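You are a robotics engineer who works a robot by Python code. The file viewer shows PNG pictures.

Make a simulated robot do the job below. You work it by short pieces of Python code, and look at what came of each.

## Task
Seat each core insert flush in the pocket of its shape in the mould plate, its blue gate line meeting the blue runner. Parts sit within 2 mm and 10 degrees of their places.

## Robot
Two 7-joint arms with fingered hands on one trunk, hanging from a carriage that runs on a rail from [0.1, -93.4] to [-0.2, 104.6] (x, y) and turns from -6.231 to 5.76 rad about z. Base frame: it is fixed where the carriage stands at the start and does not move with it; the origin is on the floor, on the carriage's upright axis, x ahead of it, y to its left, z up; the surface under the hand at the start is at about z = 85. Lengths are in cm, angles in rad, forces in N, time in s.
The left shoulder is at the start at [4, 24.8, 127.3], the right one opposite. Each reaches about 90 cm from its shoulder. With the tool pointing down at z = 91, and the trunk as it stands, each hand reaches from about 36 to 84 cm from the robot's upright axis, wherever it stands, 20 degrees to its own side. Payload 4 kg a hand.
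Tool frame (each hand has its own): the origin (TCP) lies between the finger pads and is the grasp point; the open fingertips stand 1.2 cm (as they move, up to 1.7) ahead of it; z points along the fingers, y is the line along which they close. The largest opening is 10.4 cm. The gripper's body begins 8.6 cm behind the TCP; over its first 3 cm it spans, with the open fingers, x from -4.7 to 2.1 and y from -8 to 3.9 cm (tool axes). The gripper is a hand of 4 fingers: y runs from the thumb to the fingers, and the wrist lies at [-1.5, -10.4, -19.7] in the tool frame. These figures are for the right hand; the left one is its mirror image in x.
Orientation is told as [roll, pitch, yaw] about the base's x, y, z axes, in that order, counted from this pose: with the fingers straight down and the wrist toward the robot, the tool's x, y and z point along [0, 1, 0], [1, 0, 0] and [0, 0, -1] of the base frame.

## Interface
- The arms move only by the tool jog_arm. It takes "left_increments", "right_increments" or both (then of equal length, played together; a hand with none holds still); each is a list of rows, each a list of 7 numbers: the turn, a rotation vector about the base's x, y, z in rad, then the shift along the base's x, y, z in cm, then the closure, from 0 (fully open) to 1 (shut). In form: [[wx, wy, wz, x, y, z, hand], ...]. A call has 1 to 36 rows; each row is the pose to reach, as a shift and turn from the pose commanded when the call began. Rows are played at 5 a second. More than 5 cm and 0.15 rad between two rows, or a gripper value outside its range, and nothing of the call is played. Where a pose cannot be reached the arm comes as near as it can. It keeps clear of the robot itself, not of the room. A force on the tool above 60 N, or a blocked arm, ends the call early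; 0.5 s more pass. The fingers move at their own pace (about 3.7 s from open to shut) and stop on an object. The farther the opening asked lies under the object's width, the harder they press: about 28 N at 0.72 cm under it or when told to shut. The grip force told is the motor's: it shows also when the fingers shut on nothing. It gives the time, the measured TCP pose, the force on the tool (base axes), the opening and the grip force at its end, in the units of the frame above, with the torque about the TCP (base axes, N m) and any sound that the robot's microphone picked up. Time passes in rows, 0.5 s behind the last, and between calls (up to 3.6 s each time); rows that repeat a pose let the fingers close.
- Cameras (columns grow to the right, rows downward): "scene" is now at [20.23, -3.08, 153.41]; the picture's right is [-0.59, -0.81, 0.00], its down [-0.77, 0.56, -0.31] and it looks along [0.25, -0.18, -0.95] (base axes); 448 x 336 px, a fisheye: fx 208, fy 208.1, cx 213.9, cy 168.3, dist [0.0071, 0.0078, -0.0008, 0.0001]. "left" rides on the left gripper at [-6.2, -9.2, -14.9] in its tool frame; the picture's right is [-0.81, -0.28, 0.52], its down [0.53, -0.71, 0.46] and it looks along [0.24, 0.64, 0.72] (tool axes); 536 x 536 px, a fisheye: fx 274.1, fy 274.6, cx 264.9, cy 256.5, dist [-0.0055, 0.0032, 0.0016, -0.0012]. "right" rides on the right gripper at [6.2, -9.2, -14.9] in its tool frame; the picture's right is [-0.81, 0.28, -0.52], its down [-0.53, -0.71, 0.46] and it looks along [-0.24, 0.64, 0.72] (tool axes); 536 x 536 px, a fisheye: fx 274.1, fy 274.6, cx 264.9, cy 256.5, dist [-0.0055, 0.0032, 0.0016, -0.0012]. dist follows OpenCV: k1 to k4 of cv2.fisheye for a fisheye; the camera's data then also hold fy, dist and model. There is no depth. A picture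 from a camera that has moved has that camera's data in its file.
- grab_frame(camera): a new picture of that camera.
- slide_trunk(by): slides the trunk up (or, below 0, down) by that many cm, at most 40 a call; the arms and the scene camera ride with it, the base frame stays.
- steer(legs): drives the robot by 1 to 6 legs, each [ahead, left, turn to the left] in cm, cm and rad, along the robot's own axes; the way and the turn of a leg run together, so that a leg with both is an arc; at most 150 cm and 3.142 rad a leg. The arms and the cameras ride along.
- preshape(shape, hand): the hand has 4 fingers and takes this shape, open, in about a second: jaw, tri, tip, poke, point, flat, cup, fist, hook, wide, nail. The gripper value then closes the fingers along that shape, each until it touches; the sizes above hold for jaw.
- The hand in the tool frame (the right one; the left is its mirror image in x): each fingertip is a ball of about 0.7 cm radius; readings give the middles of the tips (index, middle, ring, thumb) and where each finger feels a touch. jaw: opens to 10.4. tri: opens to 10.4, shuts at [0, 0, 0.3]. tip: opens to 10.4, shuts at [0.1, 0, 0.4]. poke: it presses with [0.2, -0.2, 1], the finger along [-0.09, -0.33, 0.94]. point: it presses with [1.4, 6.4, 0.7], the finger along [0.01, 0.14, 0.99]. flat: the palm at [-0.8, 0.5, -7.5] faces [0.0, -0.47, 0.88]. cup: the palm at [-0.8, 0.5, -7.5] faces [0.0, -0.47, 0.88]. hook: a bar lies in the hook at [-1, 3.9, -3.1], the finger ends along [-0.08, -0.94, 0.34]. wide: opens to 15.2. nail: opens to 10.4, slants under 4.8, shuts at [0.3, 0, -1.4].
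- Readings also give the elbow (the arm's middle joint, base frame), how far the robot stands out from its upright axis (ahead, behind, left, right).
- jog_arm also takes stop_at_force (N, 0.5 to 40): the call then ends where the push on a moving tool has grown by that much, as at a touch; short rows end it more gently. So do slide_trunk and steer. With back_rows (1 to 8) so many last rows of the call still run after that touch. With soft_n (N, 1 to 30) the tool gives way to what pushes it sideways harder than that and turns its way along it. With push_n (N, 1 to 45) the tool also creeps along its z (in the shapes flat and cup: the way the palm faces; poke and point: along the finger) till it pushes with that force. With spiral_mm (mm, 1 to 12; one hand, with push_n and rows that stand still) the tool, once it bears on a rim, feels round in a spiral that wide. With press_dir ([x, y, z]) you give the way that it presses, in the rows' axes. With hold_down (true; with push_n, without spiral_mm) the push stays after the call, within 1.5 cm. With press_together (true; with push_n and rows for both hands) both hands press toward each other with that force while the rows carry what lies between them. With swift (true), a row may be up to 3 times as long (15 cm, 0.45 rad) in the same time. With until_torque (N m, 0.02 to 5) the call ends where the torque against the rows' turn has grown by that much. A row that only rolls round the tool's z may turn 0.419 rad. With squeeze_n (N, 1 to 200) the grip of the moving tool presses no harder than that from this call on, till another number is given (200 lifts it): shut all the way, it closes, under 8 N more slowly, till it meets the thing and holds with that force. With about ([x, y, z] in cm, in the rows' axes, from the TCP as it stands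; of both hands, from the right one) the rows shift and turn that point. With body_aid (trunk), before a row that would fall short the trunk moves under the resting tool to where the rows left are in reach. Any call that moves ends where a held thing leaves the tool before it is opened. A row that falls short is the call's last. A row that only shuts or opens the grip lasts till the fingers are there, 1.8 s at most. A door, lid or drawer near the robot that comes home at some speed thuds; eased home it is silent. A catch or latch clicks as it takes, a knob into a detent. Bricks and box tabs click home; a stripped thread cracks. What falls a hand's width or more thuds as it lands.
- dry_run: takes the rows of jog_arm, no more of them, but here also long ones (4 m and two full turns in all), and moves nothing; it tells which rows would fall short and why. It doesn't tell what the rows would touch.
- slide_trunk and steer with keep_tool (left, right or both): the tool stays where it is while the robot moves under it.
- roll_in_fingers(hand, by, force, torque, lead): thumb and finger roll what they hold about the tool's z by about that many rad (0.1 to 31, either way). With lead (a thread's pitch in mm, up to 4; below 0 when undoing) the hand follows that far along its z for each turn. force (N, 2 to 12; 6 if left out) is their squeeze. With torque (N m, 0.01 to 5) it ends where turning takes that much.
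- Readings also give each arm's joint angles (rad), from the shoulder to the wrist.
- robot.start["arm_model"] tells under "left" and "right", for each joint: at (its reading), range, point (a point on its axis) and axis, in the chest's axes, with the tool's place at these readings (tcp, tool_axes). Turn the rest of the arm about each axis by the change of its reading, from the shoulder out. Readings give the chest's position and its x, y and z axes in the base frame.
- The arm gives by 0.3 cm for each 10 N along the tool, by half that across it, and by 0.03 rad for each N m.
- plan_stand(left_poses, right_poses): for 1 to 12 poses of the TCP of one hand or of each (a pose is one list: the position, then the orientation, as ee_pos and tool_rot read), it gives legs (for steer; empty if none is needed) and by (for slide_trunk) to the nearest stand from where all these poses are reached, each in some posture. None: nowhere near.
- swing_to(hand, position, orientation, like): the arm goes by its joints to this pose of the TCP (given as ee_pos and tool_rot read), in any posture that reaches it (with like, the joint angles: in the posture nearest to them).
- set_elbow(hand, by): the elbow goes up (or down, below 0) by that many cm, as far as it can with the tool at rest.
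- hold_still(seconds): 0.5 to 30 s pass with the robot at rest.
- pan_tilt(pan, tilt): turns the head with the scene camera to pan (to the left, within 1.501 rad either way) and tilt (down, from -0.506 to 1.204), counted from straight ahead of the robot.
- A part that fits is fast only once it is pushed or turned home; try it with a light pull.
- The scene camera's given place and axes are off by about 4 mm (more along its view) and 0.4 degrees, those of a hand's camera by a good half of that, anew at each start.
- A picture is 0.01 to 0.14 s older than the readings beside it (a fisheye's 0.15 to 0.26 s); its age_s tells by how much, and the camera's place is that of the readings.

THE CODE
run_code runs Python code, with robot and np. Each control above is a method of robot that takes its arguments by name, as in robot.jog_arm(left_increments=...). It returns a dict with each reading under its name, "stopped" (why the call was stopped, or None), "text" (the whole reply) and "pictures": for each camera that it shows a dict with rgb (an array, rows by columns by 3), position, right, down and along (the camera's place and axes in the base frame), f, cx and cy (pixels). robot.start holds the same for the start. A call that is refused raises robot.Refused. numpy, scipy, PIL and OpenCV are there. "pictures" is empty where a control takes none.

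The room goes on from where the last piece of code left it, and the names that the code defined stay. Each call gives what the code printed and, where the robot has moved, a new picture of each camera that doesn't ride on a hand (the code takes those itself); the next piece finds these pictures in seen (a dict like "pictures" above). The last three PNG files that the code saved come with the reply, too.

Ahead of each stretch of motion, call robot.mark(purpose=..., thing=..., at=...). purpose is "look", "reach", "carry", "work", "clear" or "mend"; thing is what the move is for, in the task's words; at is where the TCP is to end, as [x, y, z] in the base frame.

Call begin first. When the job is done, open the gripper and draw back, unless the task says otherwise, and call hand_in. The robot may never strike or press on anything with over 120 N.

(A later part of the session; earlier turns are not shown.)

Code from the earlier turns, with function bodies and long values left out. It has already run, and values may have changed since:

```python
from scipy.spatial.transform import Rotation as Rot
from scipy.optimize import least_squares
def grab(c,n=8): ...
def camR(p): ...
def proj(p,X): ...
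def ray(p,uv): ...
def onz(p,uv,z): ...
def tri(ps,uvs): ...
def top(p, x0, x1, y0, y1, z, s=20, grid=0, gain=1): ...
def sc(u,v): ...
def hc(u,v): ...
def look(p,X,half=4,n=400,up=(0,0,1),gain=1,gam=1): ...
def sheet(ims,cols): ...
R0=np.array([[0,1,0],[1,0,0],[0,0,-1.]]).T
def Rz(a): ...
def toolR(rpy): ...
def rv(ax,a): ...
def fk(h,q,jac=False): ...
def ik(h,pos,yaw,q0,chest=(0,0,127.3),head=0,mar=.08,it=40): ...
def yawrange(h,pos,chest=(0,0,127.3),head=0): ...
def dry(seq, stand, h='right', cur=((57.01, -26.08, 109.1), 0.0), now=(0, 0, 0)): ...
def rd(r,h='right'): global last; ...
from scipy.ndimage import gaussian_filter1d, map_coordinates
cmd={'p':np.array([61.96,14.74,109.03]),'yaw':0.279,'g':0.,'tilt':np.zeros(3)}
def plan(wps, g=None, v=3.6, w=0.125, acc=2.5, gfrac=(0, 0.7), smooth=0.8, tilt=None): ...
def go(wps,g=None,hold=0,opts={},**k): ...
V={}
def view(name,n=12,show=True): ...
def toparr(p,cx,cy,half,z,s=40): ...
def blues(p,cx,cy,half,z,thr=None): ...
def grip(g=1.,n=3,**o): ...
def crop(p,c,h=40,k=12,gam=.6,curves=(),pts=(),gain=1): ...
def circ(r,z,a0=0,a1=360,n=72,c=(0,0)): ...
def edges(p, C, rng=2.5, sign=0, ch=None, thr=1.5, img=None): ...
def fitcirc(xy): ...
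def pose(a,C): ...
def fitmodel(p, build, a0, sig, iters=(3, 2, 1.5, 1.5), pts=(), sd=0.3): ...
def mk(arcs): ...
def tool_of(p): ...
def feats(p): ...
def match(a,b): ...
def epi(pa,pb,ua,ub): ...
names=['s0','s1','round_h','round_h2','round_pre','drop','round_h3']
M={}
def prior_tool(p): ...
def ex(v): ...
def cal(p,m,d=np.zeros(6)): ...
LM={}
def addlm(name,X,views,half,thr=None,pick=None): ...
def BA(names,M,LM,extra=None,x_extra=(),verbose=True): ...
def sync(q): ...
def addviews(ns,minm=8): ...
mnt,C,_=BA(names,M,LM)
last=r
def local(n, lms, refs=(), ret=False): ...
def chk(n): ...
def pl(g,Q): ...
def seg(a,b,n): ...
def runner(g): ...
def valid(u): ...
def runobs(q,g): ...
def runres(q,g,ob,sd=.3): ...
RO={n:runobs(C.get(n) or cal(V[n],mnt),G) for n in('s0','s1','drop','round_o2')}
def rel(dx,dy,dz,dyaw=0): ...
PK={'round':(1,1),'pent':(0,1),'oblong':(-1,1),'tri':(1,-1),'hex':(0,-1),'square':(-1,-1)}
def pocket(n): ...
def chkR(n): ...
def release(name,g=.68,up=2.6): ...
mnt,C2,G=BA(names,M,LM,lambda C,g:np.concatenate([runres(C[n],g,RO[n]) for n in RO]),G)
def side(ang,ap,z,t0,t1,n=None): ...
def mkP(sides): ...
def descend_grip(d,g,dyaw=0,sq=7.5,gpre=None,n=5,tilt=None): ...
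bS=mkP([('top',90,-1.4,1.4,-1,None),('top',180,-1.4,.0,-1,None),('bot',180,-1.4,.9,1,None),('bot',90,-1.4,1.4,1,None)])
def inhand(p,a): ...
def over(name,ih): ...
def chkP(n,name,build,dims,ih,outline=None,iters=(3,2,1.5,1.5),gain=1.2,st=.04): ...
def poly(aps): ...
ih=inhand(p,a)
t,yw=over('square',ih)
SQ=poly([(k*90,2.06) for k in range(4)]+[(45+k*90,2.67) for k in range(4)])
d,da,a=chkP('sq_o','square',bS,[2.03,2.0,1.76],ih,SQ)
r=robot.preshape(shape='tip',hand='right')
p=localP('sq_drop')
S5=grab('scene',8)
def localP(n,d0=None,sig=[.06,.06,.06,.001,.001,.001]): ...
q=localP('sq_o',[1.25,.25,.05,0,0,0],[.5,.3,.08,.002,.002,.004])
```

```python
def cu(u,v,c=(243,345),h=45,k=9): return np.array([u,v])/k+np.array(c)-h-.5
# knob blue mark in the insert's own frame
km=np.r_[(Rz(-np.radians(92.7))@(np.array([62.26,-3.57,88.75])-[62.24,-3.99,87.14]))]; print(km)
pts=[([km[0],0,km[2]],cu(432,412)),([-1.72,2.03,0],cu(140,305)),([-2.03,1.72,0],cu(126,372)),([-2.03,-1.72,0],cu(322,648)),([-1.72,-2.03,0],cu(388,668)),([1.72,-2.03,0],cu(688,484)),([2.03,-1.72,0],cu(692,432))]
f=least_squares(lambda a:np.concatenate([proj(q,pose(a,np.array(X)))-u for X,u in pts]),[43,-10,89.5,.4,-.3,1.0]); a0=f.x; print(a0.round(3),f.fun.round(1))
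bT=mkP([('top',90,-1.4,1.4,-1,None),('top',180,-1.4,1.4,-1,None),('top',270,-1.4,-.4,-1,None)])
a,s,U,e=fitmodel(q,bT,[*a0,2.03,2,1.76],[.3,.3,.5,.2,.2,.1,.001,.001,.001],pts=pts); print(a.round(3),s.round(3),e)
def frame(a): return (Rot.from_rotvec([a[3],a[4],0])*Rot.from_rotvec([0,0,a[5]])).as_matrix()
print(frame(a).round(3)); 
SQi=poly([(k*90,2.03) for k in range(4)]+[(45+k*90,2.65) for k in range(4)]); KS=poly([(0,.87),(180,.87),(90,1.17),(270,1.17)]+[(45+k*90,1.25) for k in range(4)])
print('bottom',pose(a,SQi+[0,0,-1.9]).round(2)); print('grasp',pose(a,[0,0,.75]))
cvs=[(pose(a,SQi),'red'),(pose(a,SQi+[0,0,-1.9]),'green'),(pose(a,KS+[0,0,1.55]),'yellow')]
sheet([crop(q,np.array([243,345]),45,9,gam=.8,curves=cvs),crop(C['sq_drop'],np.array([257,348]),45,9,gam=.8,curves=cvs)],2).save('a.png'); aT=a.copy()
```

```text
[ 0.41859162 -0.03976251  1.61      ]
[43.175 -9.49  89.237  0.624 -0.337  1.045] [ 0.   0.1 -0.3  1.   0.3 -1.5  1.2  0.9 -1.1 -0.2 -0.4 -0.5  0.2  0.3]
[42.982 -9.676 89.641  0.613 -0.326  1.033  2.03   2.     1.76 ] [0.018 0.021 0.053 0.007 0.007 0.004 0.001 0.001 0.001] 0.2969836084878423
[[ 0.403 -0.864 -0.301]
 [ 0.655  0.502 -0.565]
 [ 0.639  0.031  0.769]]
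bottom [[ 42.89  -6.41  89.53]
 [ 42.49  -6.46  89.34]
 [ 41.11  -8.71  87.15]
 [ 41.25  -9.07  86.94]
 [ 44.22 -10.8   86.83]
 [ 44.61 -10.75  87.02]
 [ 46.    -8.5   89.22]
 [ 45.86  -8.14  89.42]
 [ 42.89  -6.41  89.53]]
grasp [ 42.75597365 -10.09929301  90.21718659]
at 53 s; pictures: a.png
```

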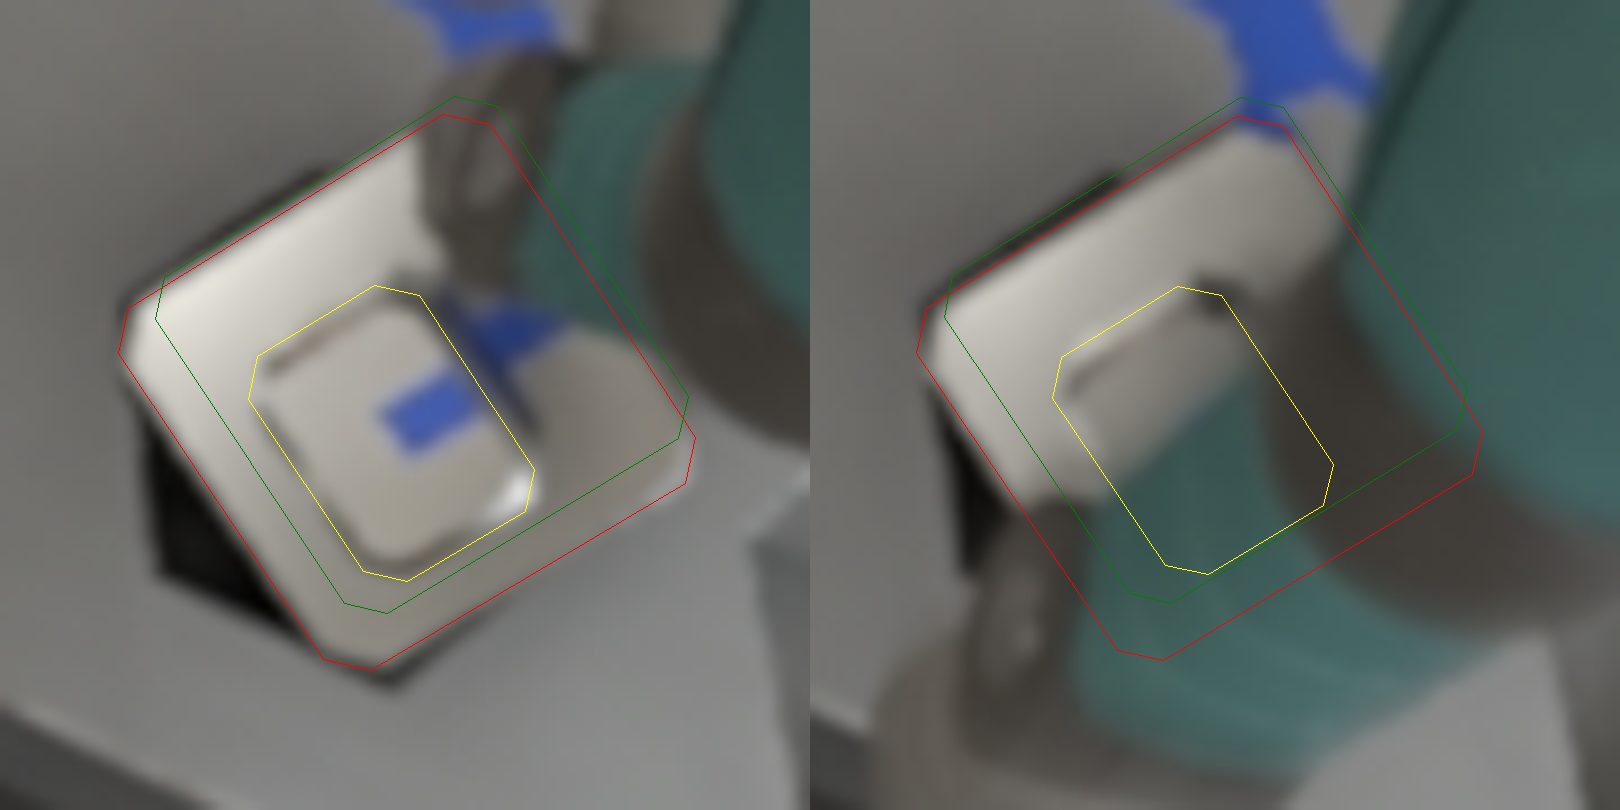

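```python
def ori(yaw,tl): return Rot.from_rotvec([tl[0],tl[1],0])*Rot.from_rotvec([0,0,yaw])
def dry2(seq,dz,start=None):
    Q=[[*cmd['p'],np.degrees(cmd['yaw']),0,0]]+[[w[0],w[1],w[2]-dz,w[3],*(w[4:6] if len(w)>4 else (0,0))] for w in seq]; Q=np.array(Q,float); rows=[]
    for A,B in zip(Q,Q[1:]):
        n=max(1,int(np.ceil(abs(B[3]-A[3])/60)))
        for k in range(1,n+1):
            w=A+(B-A)*k/n; rows.append([*map(float,(ori(np.radians(w[3]),w[4:])*ori(cmd['yaw'],(0,0)).inv()).as_rotvec()),*map(float,w[:3]-cmd['p']),.6])
    try: return len(rows),robot.dry_run(right_increments=rows)['text'].split('\n')[0]
    except robot.Refused as e: return 'REF '+str(e)
sync(C['sq_drop'])
tl=(.58,-.33)
A_=[(41,-12,95,-30,*tl),(42.6,-10.3,90.5,-30,*tl),(42.6,-10.3,93.5,-30,*tl),(35.8,-9.8,93.5,0),(35.8,-9.8,89.9,0)]
B_=[(41,-12,95,150,*tl),(42.6,-10.3,90.5,150,*tl),(42.6,-10.3,93.5,150,*tl),(35.8,-9.8,93.5,180),(35.8,-9.8,89.9,180)]
ob=[(35.8,-9.8,94,0),(63.2,-16.4,94,-83),(63.2,-16.4,88.2,-83),(63.2,-16.4,94.5,-83),(35.7,-.6,94.5,90),(35.7,-.6,89.9,90)]
hx=[(24,.6,94,86),(24,.6,88.2,86),(24,.6,94.5,86),(43,-9.8,94.5,30),(43,-9.8,89.9,30)]
pe=[(43,-9.8,94,30),(22.3,-10.5,94,-3),(22.3,-10.5,88.2,-3),(22.3,-10.5,94.5,-3),(43,-.6,94.5,90),(43,-.6,89.9,90)]
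tr=[(13.6,-8.4,94,90),(13.6,-8.4,88.2,90),(13.6,-8.4,94.5,90),(50,-9.8,94.5,72),(50,-9.8,89.9,72)]
for dz in(0,10,16):
    print(dz)
    for nm,s_ in dict(A=A_,B=B_,ob=ob,hx=hx,pe=pe,tr=tr).items(): print('  ',nm,dry2(s_,dz))
```

```text
0
   A (7, 'right hand would fall short: row 6, 7 (row 6: joint 4 at its end (1 is at the shoulder); short by 2.7 cm and 0.349 rad; the last pose is in reach with the trunk moved by 5.0 cm; with body_aid the robot looks for a place from which the rows are in reach)')
   B (5, 'every row is in reach')
   ob (10, 'right hand would fall short: row 2, 3 (row 2: joint 4 at its end (1 is at the shoulder); short by 1.2 cm and 0.367 rad; another posture of the arm reaches the last pose; with body_aid the robot looks for a place from which the rows are in reach)')
   hx (5, 'right hand would fall short: row 1, 2, 3, 4 (row 1: joint 4 at its end (1 is at the shoulder); short by 5.1 cm and 0.017 rad; another posture of the arm reaches the last pose; with body_aid the robot looks for a place from which the rows are in reach)')
   pe (8, 'right hand would fall short: row 3, 4, 5, 6 (row 3: joint 4 at its end (1 is at the shoulder); short by 14.5 cm and 0.401 rad; another posture of the arm reaches the last pose; with body_aid the robot looks for a place from which the rows are in reach)')
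   tr (5, 'right hand would fall short: row 1, 2, 3, 4 (row 1: joint 4 at its end (1 is at the shoulder); short by 6.7 cm and 0.0 rad; another posture of the arm reaches the last pose; with body_aid the robot looks for a place from which the rows are in reach)')
10
   A (7, 'every row is in reach')
   B (5, 'every row is in reach')
   ob (10, 'every row is in reach')
   hx (5, 'every row is in reach')
   pe (8, "right hand would fall short: row 3, 4, 5, 6 (row 3: the arm would meet the robot's body; short by 2.6 cm and 0.07 rad; another posture of the arm reaches the last pose; with body_aid the robot looks for a place from which the rows are in reach)")
   tr (5, 'every row is in reach')
16
   A (7, 'every row is in reach')
   B (5, 'every row is in reach')
   ob (10, 'every row is in reach')
   hx (5, 'every row is in reach')
   pe (8, "right hand would fall short: row 3, 5 (row 3: the arm would meet the robot's body; short by 0.8 cm and 0.017 rad; another posture of the arm reaches the last pose; with body_aid the robot looks for a place from which the rows are in reach)")
   tr (5, 'every row is in reach')
at 53 s; pictures: scene
```

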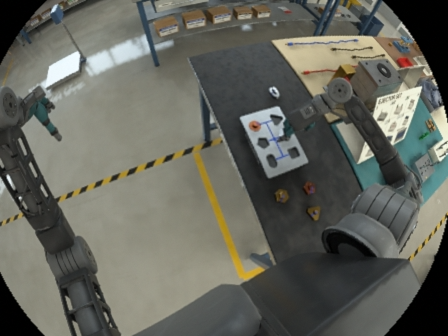

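```python
pe2=[(22.3,-10.5,94,87),(22.3,-10.5,88.2,87),(22.3,-10.5,94.5,87),(43,-.6,94.5,180),(43,-.6,89.9,180)]
print(dry2(pe2,15))
cmd['tl']=np.zeros(2)
def plan(wps,g=None,v=3.6,w=.125,acc=2.5,gfrac=(0,.7),smooth=.8,tilt=None):
    Q=np.array([[*cmd['p'],cmd['yaw'],*cmd['tl']]]+[[a[0],a[1],a[2],np.radians(a[3]),*(a[4:6] if len(a)>4 else (0,0))] for a in wps],float)
    dQ=np.diff(Q,axis=0); sg=np.maximum(np.maximum(np.linalg.norm(dQ[:,:3],axis=1)/v,np.linalg.norm(dQ[:,3:],axis=1)/w),1e-4)
    s=np.r_[0,np.cumsum(sg)]; N=400; ss=np.linspace(0,s[-1],N); D=np.stack([np.interp(ss,s,Q[:,k]) for k in range(6)],1)
    if len(wps)>1 and smooth:
        E=np.vstack([2*D[0]-D[:0:-1],D,2*D[-1]-D[-2::-1]]); D=gaussian_filter1d(E,smooth*.4/s[-1]*N,axis=0)[N-1:2*N-1]
    n=int(np.ceil(s[-1]+min(acc,s[-1]))); t=(np.arange(n)+.5); vel=np.minimum(1,np.minimum(t,n-t)/acc); u=np.cumsum(vel)/vel.sum()
    X=np.stack([np.interp(u*s[-1],ss,D[:,k]) for k in range(6)],1); X[-1]=Q[-1]
    g=cmd['g'] if g is None else g; f=np.clip(((np.arange(n)+1)/n-gfrac[0])/(gfrac[1]-gfrac[0]),0,1)
    tl=np.zeros(3) if tilt is None else np.array(tilt); Ri=ori(cmd['yaw'],cmd['tl']).inv()
    rows=[[*map(float,(ori(X[i,3],X[i,4:])*Ri*Rot.from_rotvec(tl*u[i])).as_rotvec()),*map(float,X[i,:3]-cmd['p']),float(cmd['g']+(g-cmd['g'])*f[i])] for i in range(n)]
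    return rows,Q[-1],g
def go(wps,g=None,hold=0,opts={},then_g=None,**k):
    rows,q,g=plan(wps,g,**k)
    if then_g is not None: g=then_g
    rows+=[rows[-1][:6]+[float(g)]]*hold
    t=robot.dry_run(right_increments=rows)['text']
    if 'every row' not in t: raise RuntimeError(t)
    r=robot.jog_arm(right_increments=rows,**opts); cmd['g']=g
    if r['stopped']:
        print('STOPPED',r['stopped']); cmd['p']=np.array(r['right_ee_pos']); setori(toolR(r['right_tool_rot']))
    else: cmd['p']=q[:3].copy(); cmd['yaw']=q[3]; cmd['tl']=q[4:].copy()
    print('rows',len(rows),'cmd',cmd['p'].round(2),round(cmd['yaw'],3),cmd['tl'].round(3)); rd(r); return r
def split(Rm):
    z=Rm[:,2]; ax=np.cross([0,0,1],z); sn=np.linalg.norm(ax); tv=ax/max(sn,1e-12)*np.arctan2(sn,z[2]); Y=ex(-tv)@Rm; return np.arctan2(Y[1,0],Y[0,0]),tv[:2]
def setori(R):
    y,tv=split(R@R0.T); cmd['yaw']=y+2*np.pi*np.round((cmd['yaw']-y)/(2*np.pi)); cmd['tl']=tv
def sync(q): cmd['p']=q['T'][0].copy(); setori(q['T'][1])
def rel(dx,dy,dz,dyaw=0): return (*(cmd['p']+[dx,dy,dz]),np.degrees(cmd['yaw'])+dyaw,*cmd['tl'])
sync(C['sq_drop'])
robot.mark(purpose='mend',thing='square core insert',at=[42.6,-10.3,90.5])
rd(robot.slide_trunk(by=15,keep_tool='right'))
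assert not last['stopped'] and np.linalg.norm(np.array(last['right_ee_pos'])-cmd['p'])<.6
pre=pose(aT,[0,0,3.9]); ywT=np.degrees(aT[5])-90
go([(pre[0]-.3,pre[1]-.5,94,ywT+8,aT[3]*.9,aT[4]*.9),(*pre,ywT,aT[3],aT[4])],g=.6,hold=1,gfrac=(0,.4))
view('sq_t1'); p=localP('sq_t1')
cvs=[(pose(aT,SQi),'red'),(pose(aT,KS+[0,0,1.55]),'yellow')]
crop(p,proj(p,aT[:3]),50,9,gam=.7,curves=cvs).save('a.png')
```

```text
(6, 'every row is in reach')
time: 56.0
right_ee_pos: [40.2, -9.23, 94.35]
right_tool_rot: [-0.002, -0.006, 1.579]
right_wrist_force: [-0.2, 0.6, 0.4]
right_moment: [0.01, -0.01, -0.01]
right_grip_width: 10.39
right_grip_force: 0.0
right_shape: tip
right_fingertips: [[-0.01, 5.82, 0.17], [-0.9, -0.38, -4.65], [-2.43, -0.7, -5.53], [0.02, -5.91, 0.12]]
right_joint angles: [-0.611, 0.827, 0.34, 1.801, 1.557, -1.272, -1.525]
right_elbow: [7.98, -25.05, 123.33]
robot x, y, heading: [-0.09, 24.06, 0.281]
chest position: [-0.03, 23.93, 142.25]
rows 22 cmd [ 41.81 -11.88  92.64] -0.538 [ 0.613 -0.326]
time: 60.6
right_ee_pos: [41.89, -12.04, 92.73]
right_tool_rot: [0.695, 0.03, -0.53]
right_wrist_force: [0.4, 0.4, 0.1]
right_moment: [0.01, 0.01, -0.05]
right_grip_width: 4.17
right_grip_force: 0.1
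right_shape: tip
right_fingertips: [[0.01, 2.85, 0.38], [-0.9, -0.38, -4.65], [-2.43, -0.7, -5.53], [-0.04, -2.95, 0.3]]
right_joint angles: [-0.796, 0.22, 0.543, 1.946, 1.059, -0.522, 0.304]
right_elbow: [-6.54, -12.66, 118.66]
right joints allow a turn about the tool's z of: [2.618, -0.175]
robot x, y, heading: [-0.09, 24.06, 0.281]
chest position: [-0.02, 23.92, 142.3]
localP sq_t1 [-0.18   0.157 -0.169 -0.    -0.     0.003] 56 0.17 [ 41.74 -11.84  92.58]
at 61 s; pictures: scene, r.png, a.png
```

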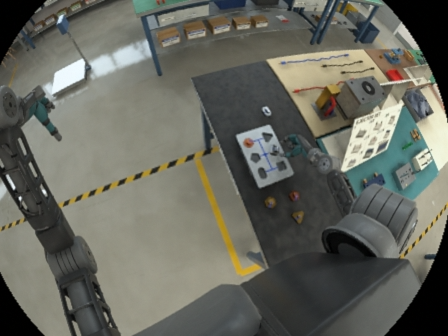

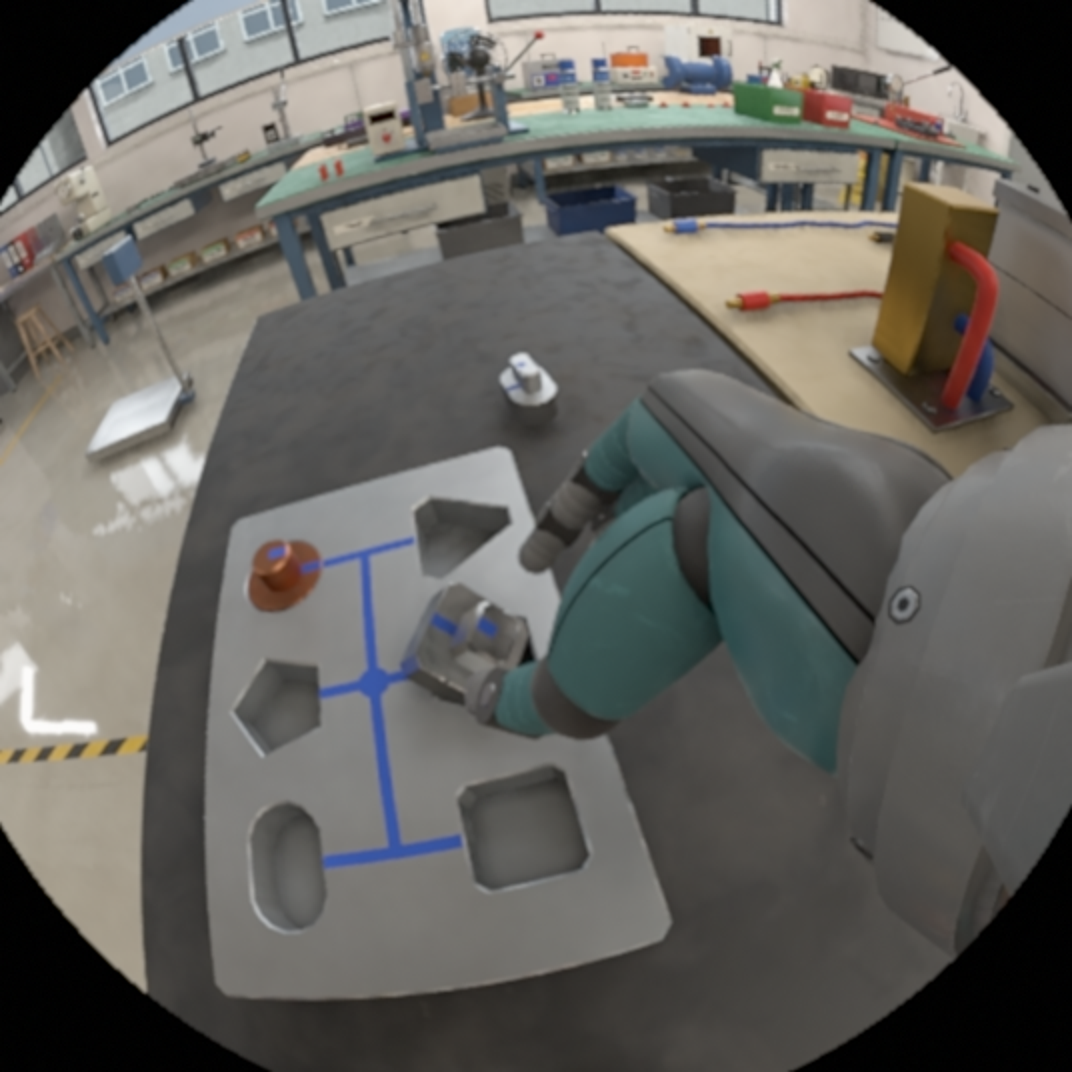

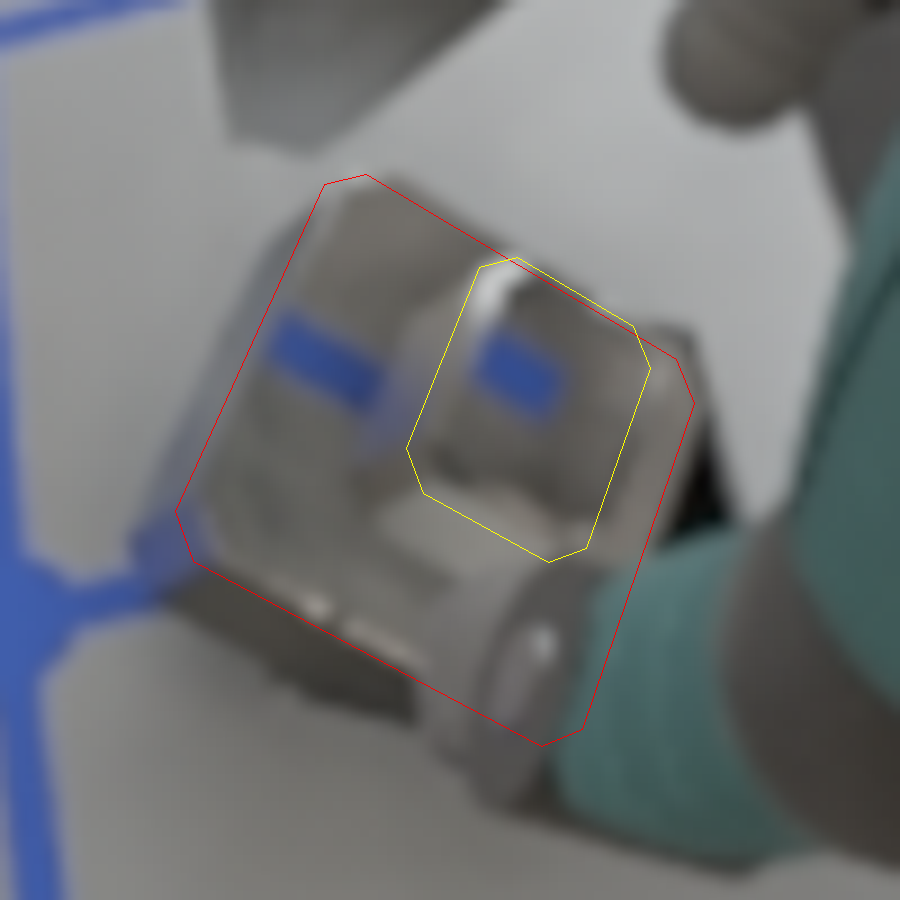

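```python
addviews(['sq_drop','sq_t1'])
for n in('sq_drop','sq_t1'): RO[n]=runobs(C[n],G); RO[n][5][2][:]=False
mnt,C2,G=BA(names,M,LM,lambda C,g:np.concatenate([runres(C[n],g,RO[n]) for n in RO]),G); C.update(C2); print(G)
q=localP('sq_o',[1.25,.25,.05,0,0,0],[.5,.3,.08,.002,.002,.004]); c1=np.round(proj(p,aT[:3])); p=C['sq_t1']
obs=[(q,X,u) for X,u in pts]+[(C['sq_drop'],X,cu(u-810,v,(257,348))) for X,(u,v) in[([1.72,2.03,0],(1243,130)),([2.03,1.72,0],(1292,145)),([-1.72,2.03,0],(938,318)),([-2.03,1.72,0],(928,370))]]
obs+=[(p,X,cu(u,v,c1,50,9)) for X,(u,v) in[([.42,0,1.61],(518,373)),([.42,0,1.61],(518,373)),([2.03,-1.72,0],(335,195)),([1.72,-2.03,0],(388,176)),([2.03,1.72,0],(192,505)),([1.72,2.03,0],(212,565)),([-2.03,-1.72,0],(708,400)),([1.93,0,.08],(276,335))]]
f=least_squares(lambda a:np.concatenate([proj(c,pose(a,np.array(X)))-u for c,X,u in obs]),aT[:6],loss='soft_l1'); a=np.r_[f.x,aT[6:]]; print(a.round(3),f.fun.round(1)); print(frame(a).round(3))
print('rel',p['T'][1].T@(pose(a,[0,0,.9])-p['T'][0]),(p['T'][1].T@frame(a)).round(3))
cvs=[(pose(a,SQi),'red'),(pose(a,SQi+[0,0,-1.76]),'green'),(pose(a,KS+[0,0,1.55]),'yellow')]
sheet([crop(q,np.array([243,345]),45,8,gam=.8,curves=cvs),crop(p,c1,45,8,gam=.7,curves=cvs)],2).save('a.png'); aT2=a.copy()
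```

```text
mount [-0.1352  0.1565  0.0355  0.0035 -0.0053 -0.0033] [0.0294 0.0316 0.0851 0.0006 0.0005 0.0009]
[[ 0.038 -0.024 -0.077 -0.001 -0.     0.001]
 [ 0.072 -0.048  0.053 -0.    -0.001 -0.001]
 [-0.019  0.019 -0.126  0.002  0.001 -0.   ]
 [ 0.012  0.089  0.045  0.002  0.    -0.   ]
 [ 0.026  0.003  0.068  0.    -0.    -0.001]
 [-0.023 -0.034  0.004  0.    -0.    -0.001]
 [-0.033 -0.041 -0.077  0.001 -0.    -0.001]
 [ 0.084 -0.004  0.076  0.001  0.    -0.001]
 [ 0.035 -0.01   0.016  0.     0.    -0.001]
 [ 0.016 -0.03  -0.03   0.001  0.    -0.001]
 [-0.128 -0.014  0.097 -0.     0.002 -0.002]
 [ 0.002  0.019  0.009  0.    -0.001 -0.002]
 [-0.08   0.075 -0.058 -0.007 -0.     0.009]]
sqk [62.78 -3.97 88.72] [np.float64(0.31), np.float64(0.32), np.float64(0.04), np.float64(0.1)]
obk [ 63.25 -16.35  88.71] [np.float64(0.15), np.float64(0.19), np.float64(0.08), np.float64(0.16), np.float64(0.06), np.float64(0.12), np.float64(0.14), np.float64(0.77)]
sqk2 [62.26 -3.65 88.71] [np.float64(0.02), np.float64(0.17), np.float64(0.18), np.float64(0.12), np.float64(0.13)]
[42.94748831 -5.3165285  88.74123122  0.0040879   7.18326596]
localP sq_o [ 1.134  0.304  0.052  0.    -0.    -0.   ] 18 0.04 [41.38 -8.94 94.53]
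[43.034 -9.852 89.675  0.673 -0.31   1.057  2.03   2.     1.76 ] [ 0.1  2.2 -1.1  1.4 -0.5 -1.   1.   1.7 -1.2  0.7  0.3  0.5  1.   1.4 -0.4 -0.5 -0.6 -1.  -1.   0.1 -0.9 -0.8 -0.5  0.3 -0.5  0.3 -0.2 -1.7 -1.6 -0.5 -0.1
 -0.1 -0.3 -1.2 -1.8  0.6  0.3  0.4]
[[ 0.382 -0.88  -0.282]
 [ 0.633  0.472 -0.613]
 [ 0.673  0.055  0.738]]
rel [-0.12090337  0.12158061  2.94607093] [[ 0.999 -0.005 -0.05 ]
 [-0.003 -0.999  0.041]
 [-0.05  -0.041 -0.998]]
at 61 s; pictures: a.png
```

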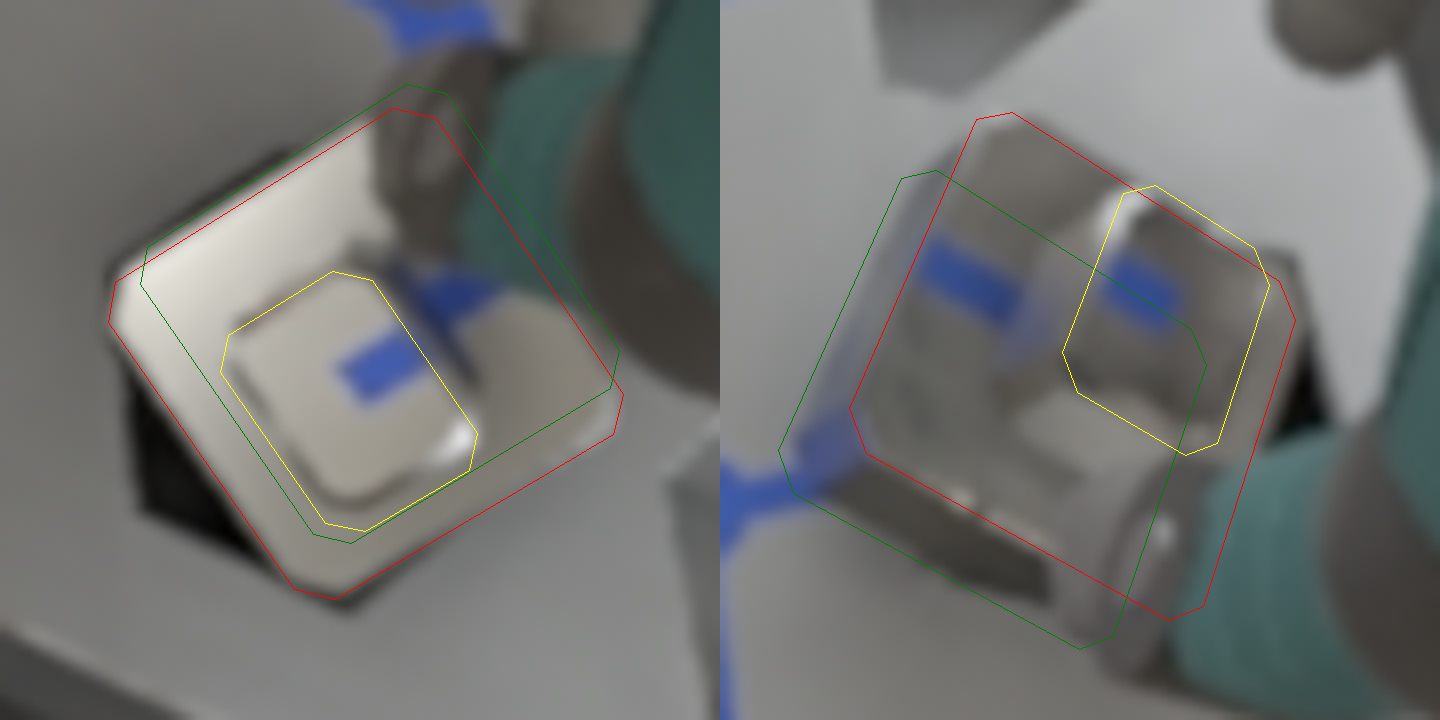

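```python
LOOSE={'sq_t1':[.15,.15,.15,.01,.01,.01]}
def BA(names,M,LM,extra=None,x_extra=(),verbose=True):
    ln=list(LM); nv=len(names); SG=np.array([LOOSE.get(n,[.06,.06,.06,.001,.001,.001]) for n in names])
    x0=np.r_[np.zeros(6+6*nv),np.concatenate([LM[l]['X'] for l in ln]),x_extra]
    def cams(x): return {n:cal(V[n],x[:6],x[6+6*i:12+6*i]) for i,n in enumerate(names)}
    def rob(r): return np.sign(r)*np.sqrt(2*np.log1p(r*r/2))
    def res(x):
        C=cams(x); r=[x[:3]/.15,x[3:6]/.003,(x[6:6+6*nv].reshape(-1,6)/SG).ravel()]
        for (a,b),(ua,ub) in M.items():
            if len(ua)>5 and a in C and b in C: r.append(rob(epi(C[a],C[b],ua,ub)/.3)*min(1,np.sqrt(40/len(ua))))
        for i,l in enumerate(ln):
            X=x[6+6*nv+3*i:9+6*nv+3*i]
            for v,u in LM[l]['o'].items(): r.append(rob((proj(C[v],X)-u)/.25))
        if extra: r.append(extra(C,x[6+6*nv+3*len(ln):]))
        return np.concatenate(r)
    f=least_squares(res,x0,x_scale='jac',max_nfev=25); x=f.x; sd=np.sqrt(np.diag(np.linalg.inv(f.jac.T@f.jac))); C=cams(x)
    print('mount',x[:6].round(4),sd[:6].round(4)); print(x[6:6+6*nv].reshape(-1,6).round(3)[-4:])
    return x[:6],C,x[6+6*nv+3*len(ln):]
mnt,C2,G=BA(names,M,LM,lambda C,g:np.concatenate([runres(C[n],g,RO[n]) for n in RO]),G); C.update(C2); print(G,[(runres(C[n],G,RO[n]).std()*.3).round(2) for n in RO])
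q=localP('sq_o',[1.25,.25,.05,0,0,0],[.5,.3,.08,.002,.002,.004]); p=C['sq_t1']
cs=[q]*7+[C['sq_drop']]*4+[p]*8; obs=[(c,X,u) for c,(_,X,u) in zip(cs,obs)]
f=least_squares(lambda a:np.concatenate([proj(c,pose(a,np.array(X)*[a[6],a[6],1]))-u for c,X,u in obs]),[*aT[:6],1],loss='soft_l1'); a=np.r_[f.x[:6],aT[6:]]; print(f.x.round(3),f.fun.round(1)); print(frame(a).round(3))
print('rel',p['T'][1].T@(pose(a,[0,0,.9])-p['T'][0]),(p['T'][1].T@frame(a)).round(3))
cvs=[(pose(a,SQi),'red'),(pose(a,SQi+[0,0,-1.76]),'green'),(pose(a,KS+[0,0,1.55]),'yellow')]
sheet([crop(q,np.array([243,345]),45,8,gam=.8,curves=cvs),crop(p,c1,45,8,gam=.7,curves=cvs)],2).save('a.png'); aT2=a.copy()
```

```text
mount [-0.0816  0.1667  0.0086  0.0029 -0.0049 -0.0014] [0.0386 0.0393 0.127  0.0008 0.0006 0.0012]
[[-0.009 -0.011 -0.042 -0.     0.     0.   ]
 [-0.091  0.004  0.084 -0.     0.002 -0.001]
 [ 0.003  0.048  0.005  0.    -0.001 -0.002]
 [-0.13   0.135 -0.103 -0.009 -0.002  0.01 ]]
[42.92196267 -5.25642355 88.73659642  0.00332081  7.19031381] [np.float64(0.08), np.float64(0.07), np.float64(0.03), np.float64(0.06), np.float64(0.06), np.float64(0.05), np.float64(0.04)]
localP sq_o [ 1.14   0.327  0.053  0.    -0.     0.   ] 18 0.04 [41.39 -8.92 94.53]
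[42.904 -9.86  89.879  0.612 -0.323  1.044  0.965] [ 0.2  0.5 -0.4  1.3  0.2 -1.3  1.   1.1 -1.3  0.  -0.6 -0.2  0.   0.6 -0.4 -0.3 -0.8 -0.9 -0.1  0.   0.  -0.9 -0.9  0.1 -0.9  0.1  0.6 -1.2 -0.8 -0.1  0.5
 -0.2  0.2 -1.4 -0.8 -0.2  0.9  0.7]
[[ 0.396 -0.869 -0.298]
 [ 0.661  0.495 -0.564]
 [ 0.637  0.026  0.77 ]]
rel [0.00624364 0.04196424 2.69066548] [[ 1.    -0.001 -0.004]
 [-0.001 -1.     0.002]
 [-0.004 -0.002 -1.   ]]
at 61 s; pictures: a.png
```

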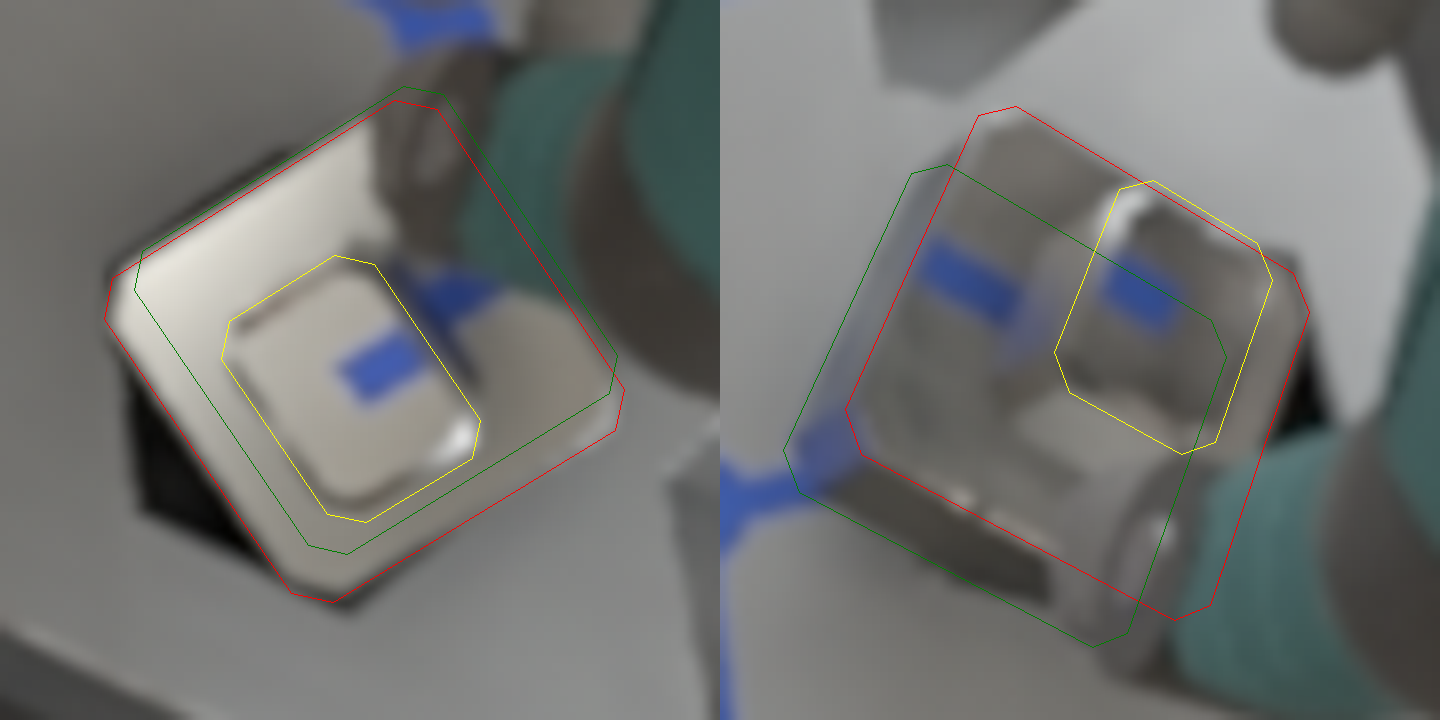

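```python
d=p['T'][1]@[-.08,.07,2.6]
go([rel(*d)],g=.68,v=.9,acc=2,gfrac=(.3,1),then_g=1.,hold=4,opts=dict(stop_at_force=8,squeeze_n=18))
view('sq_t2'); p=localP('sq_t2',[-.1,.1,-.1,-.009,-.002,.01],[.1,.1,.1,.005,.005,.005])
print('rel',p['T'][1].T@(aT2[:3]-p['T'][0]))
crop(p,proj(p,aT2[:3]),50,9,gam=.7,curves=cvs).save('a.png')
```

```text
rows 9 cmd [ 42.61 -10.51  90.58] -0.538 [ 0.613 -0.326]
time: 63.7
right_ee_pos: [42.63, -10.82, 90.61]
right_tool_rot: [0.692, 0.028, -0.53]
right_wrist_force: [0.8, -2.5, 2.8]
right_mean force: [0.0, -2.44, 2.79]
right_moment: [-0.07, -0.04, -0.09]
right_grip_width: 1.65
right_grip_force: 4.4
right_shape: tip
right_fingertips: [[0.04, 1.72, 0.47], [-0.76, -0.42, -5.22], [-2.53, -0.69, -5.78], [0.08, -1.8, 0.27]]
right_touch: [[0.17, 1.89, 1.2], -, -, [-0.13, -1.55, 0.57]]
right_joint angles: [-0.747, 0.206, 0.497, 1.89, 1.026, -0.49, 0.288]
right_elbow: [-5.59, -11.75, 117.28]
right joints allow a turn about the tool's z of: [1.92, -0.175]
robot x, y, heading: [-0.09, 24.06, 0.281]
chest position: [-0.02, 23.89, 142.3]
localP sq_t2 [-0.043  0.087 -0.032 -0.005 -0.     0.   ] 55 0.05 [ 42.55 -10.76  90.57]
rel [ 0.29882164 -0.1376246   1.14086349]
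at 64 s; pictures: scene, r.png, a.png
```

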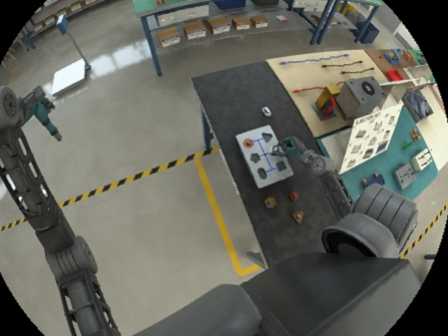

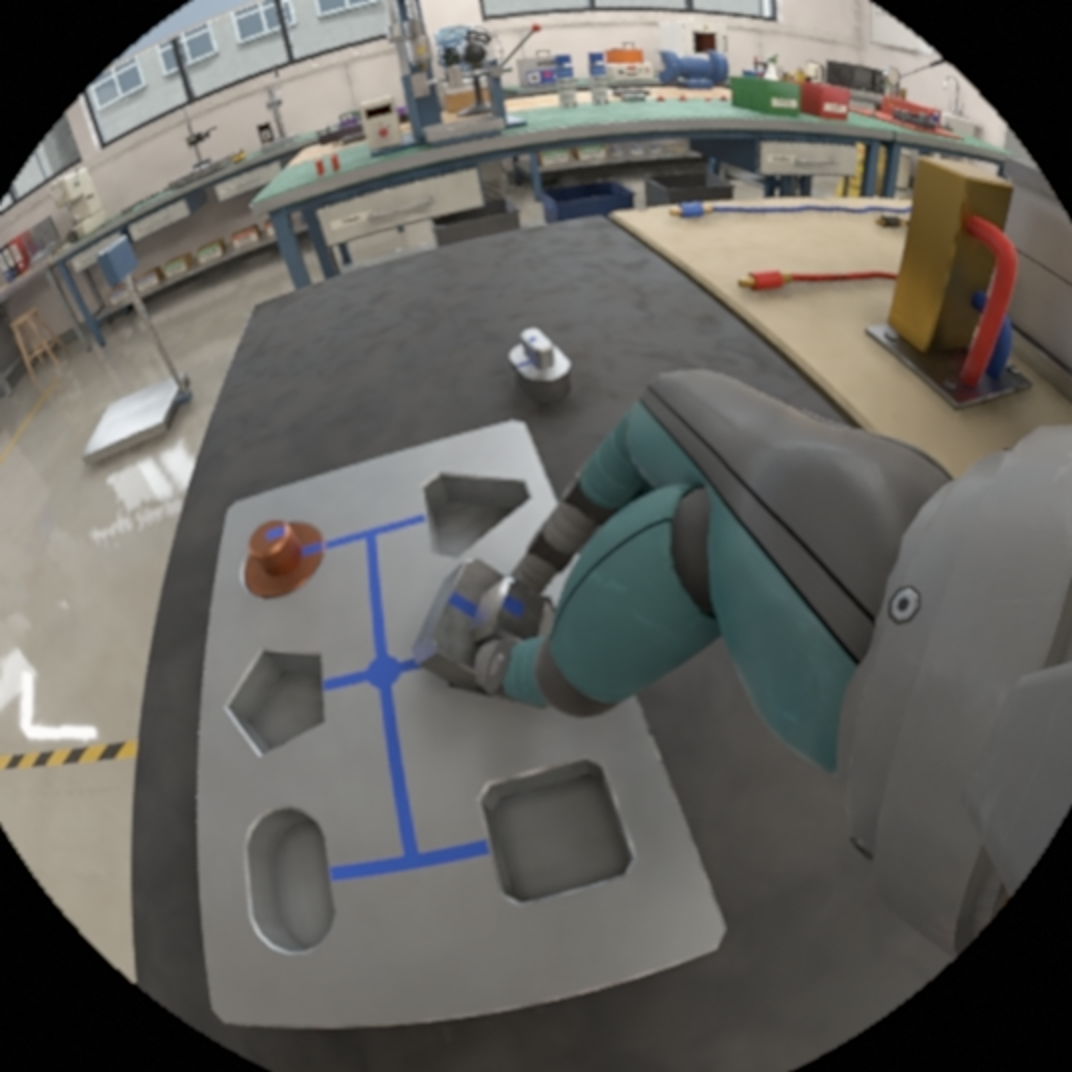

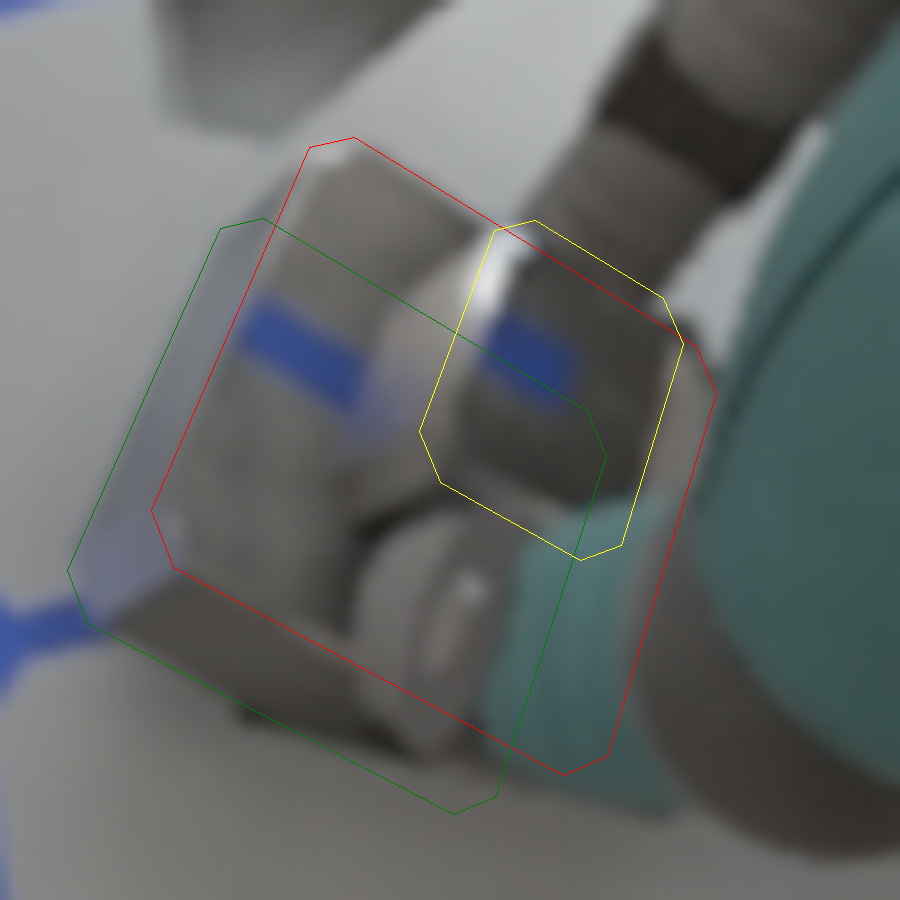

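```python
d=[float(v) for v in p['T'][1]@[.22,-.06,-.24]]
r=robot.jog_arm(right_increments=[[0,0,0,*d,.77]]*2+[[0,0,0,*d,1.]]*4,squeeze_n=18); rd(r); cmd['p']=cmd['p']+d
view('sq_t3',show=False); p=localP('sq_t3',[-.1,.1,-.1,-.009,-.002,.01],[.1,.1,.1,.005,.005,.005])
print('rel',p['T'][1].T@(aT2[:3]-p['T'][0]))
crop(p,proj(p,aT2[:3]),50,9,gam=.7,curves=cvs).save('a.png')
```

```text
time: 65.4
right_ee_pos: [42.43, -10.69, 90.83]
right_tool_rot: [0.692, 0.03, -0.528]
right_wrist_force: [-0.6, -0.7, -0.9]
right_mean force: [-0.12, -0.53, -0.11]
right_moment: [-0.03, 0.01, -0.01]
right_grip_width: 1.99
right_grip_force: 17.7
right_shape: tip
right_fingertips: [[0.57, 1.53, 0.39], [-0.78, -0.49, -5.64], [-2.49, -0.65, -6.31], [0.03, -1.58, 0.21]]
right_touch: [[0.36, 1.15, 0.4], -, -, [-0.04, -0.98, 0.17]]
right_joint angles: [-0.75, 0.204, 0.501, 1.902, 1.018, -0.501, 0.297]
right_elbow: [-5.64, -11.9, 117.17]
right joints allow a turn about the tool's z of: [1.92, -0.175]
robot x, y, heading: [-0.09, 24.06, 0.281]
chest position: [-0.03, 23.92, 142.3]
localP sq_t3 [ 0.005  0.117 -0.057 -0.005  0.    -0.   ] 55 0.04 [ 42.45 -10.6   90.79]
rel [0.09469951 0.04524402 1.25381338]
at 65 s; pictures: scene, a.png
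```

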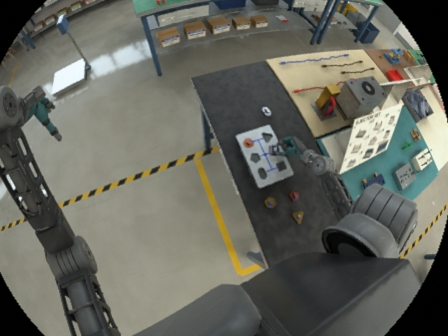

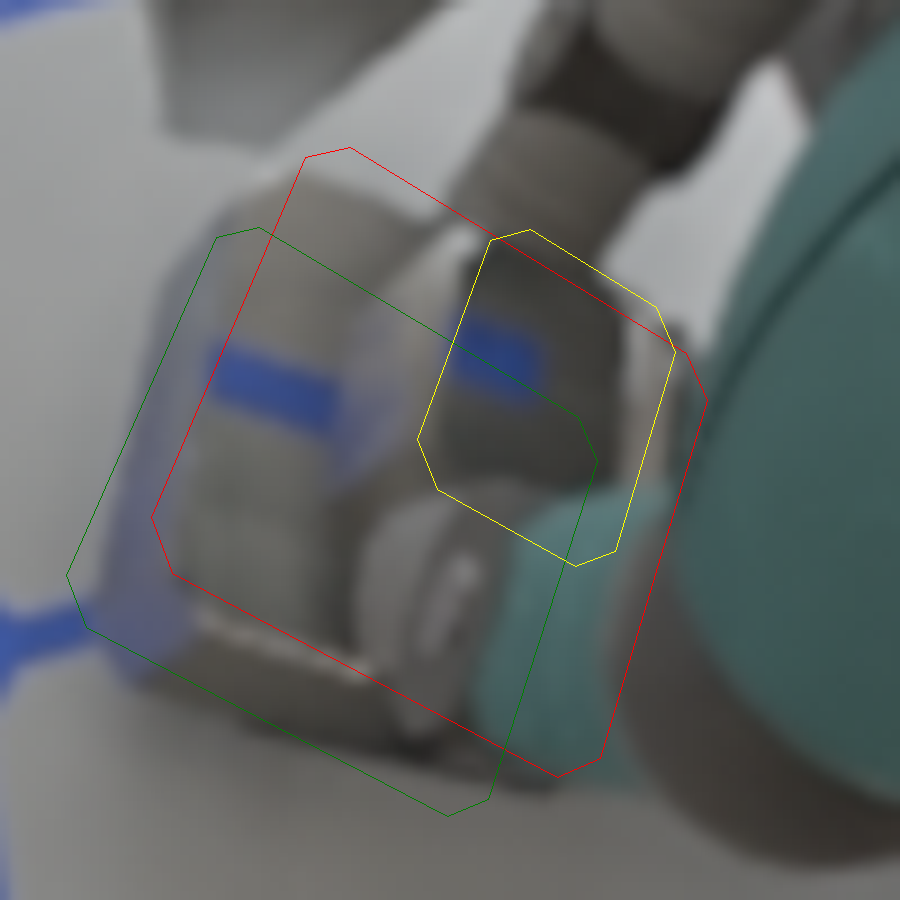

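```python
go([rel(0,0,2.7)],v=.6,acc=2,hold=2,opts=dict(stop_at_force=9))
view('sq_t4',show=False); p=localP('sq_t4',[-.1,.1,-.1,-.009,-.002,.01],[.1,.1,.1,.005,.005,.005])
sheet([crop(C[n],np.array([246,314]),45,8,gam=.7) for n in('sq_t3','sq_t4')],2).save('a.png')
```

```text
rows 9 cmd [ 42.58 -10.47  93.6 ] -0.538 [ 0.613 -0.326]
time: 67.4
right_ee_pos: [42.47, -10.48, 93.68]
right_tool_rot: [0.692, 0.031, -0.53]
right_wrist_force: [0.7, 0.7, -3.0]
right_mean force: [0.27, -0.1, -2.61]
right_moment: [-0.05, 0.03, -0.02]
right_grip_width: 2.01
right_grip_force: 18.1
right_shape: tip
right_fingertips: [[0.57, 1.47, 0.36], [-0.72, -0.3, -5.83], [-2.48, -0.36, -6.58], [0.39, -1.6, 0.16]]
right_touch: [[0.68, 1.1, 0.49], -, -, [0.4, -1.13, 0.22]]
right_joint angles: [-0.801, 0.237, 0.515, 1.991, 0.96, -0.52, 0.421]
right_elbow: [-6.59, -13.28, 118.53]
right joints allow a turn about the tool's z of: [1.745, -0.175]
robot x, y, heading: [-0.09, 24.06, 0.281]
chest position: [0.03, 23.96, 142.28]
localP sq_t4 [-0.026  0.069 -0.085 -0.007 -0.001  0.002] 52 0.04 [ 42.45 -10.49  93.56]
at 67 s; pictures: scene, a.png
```

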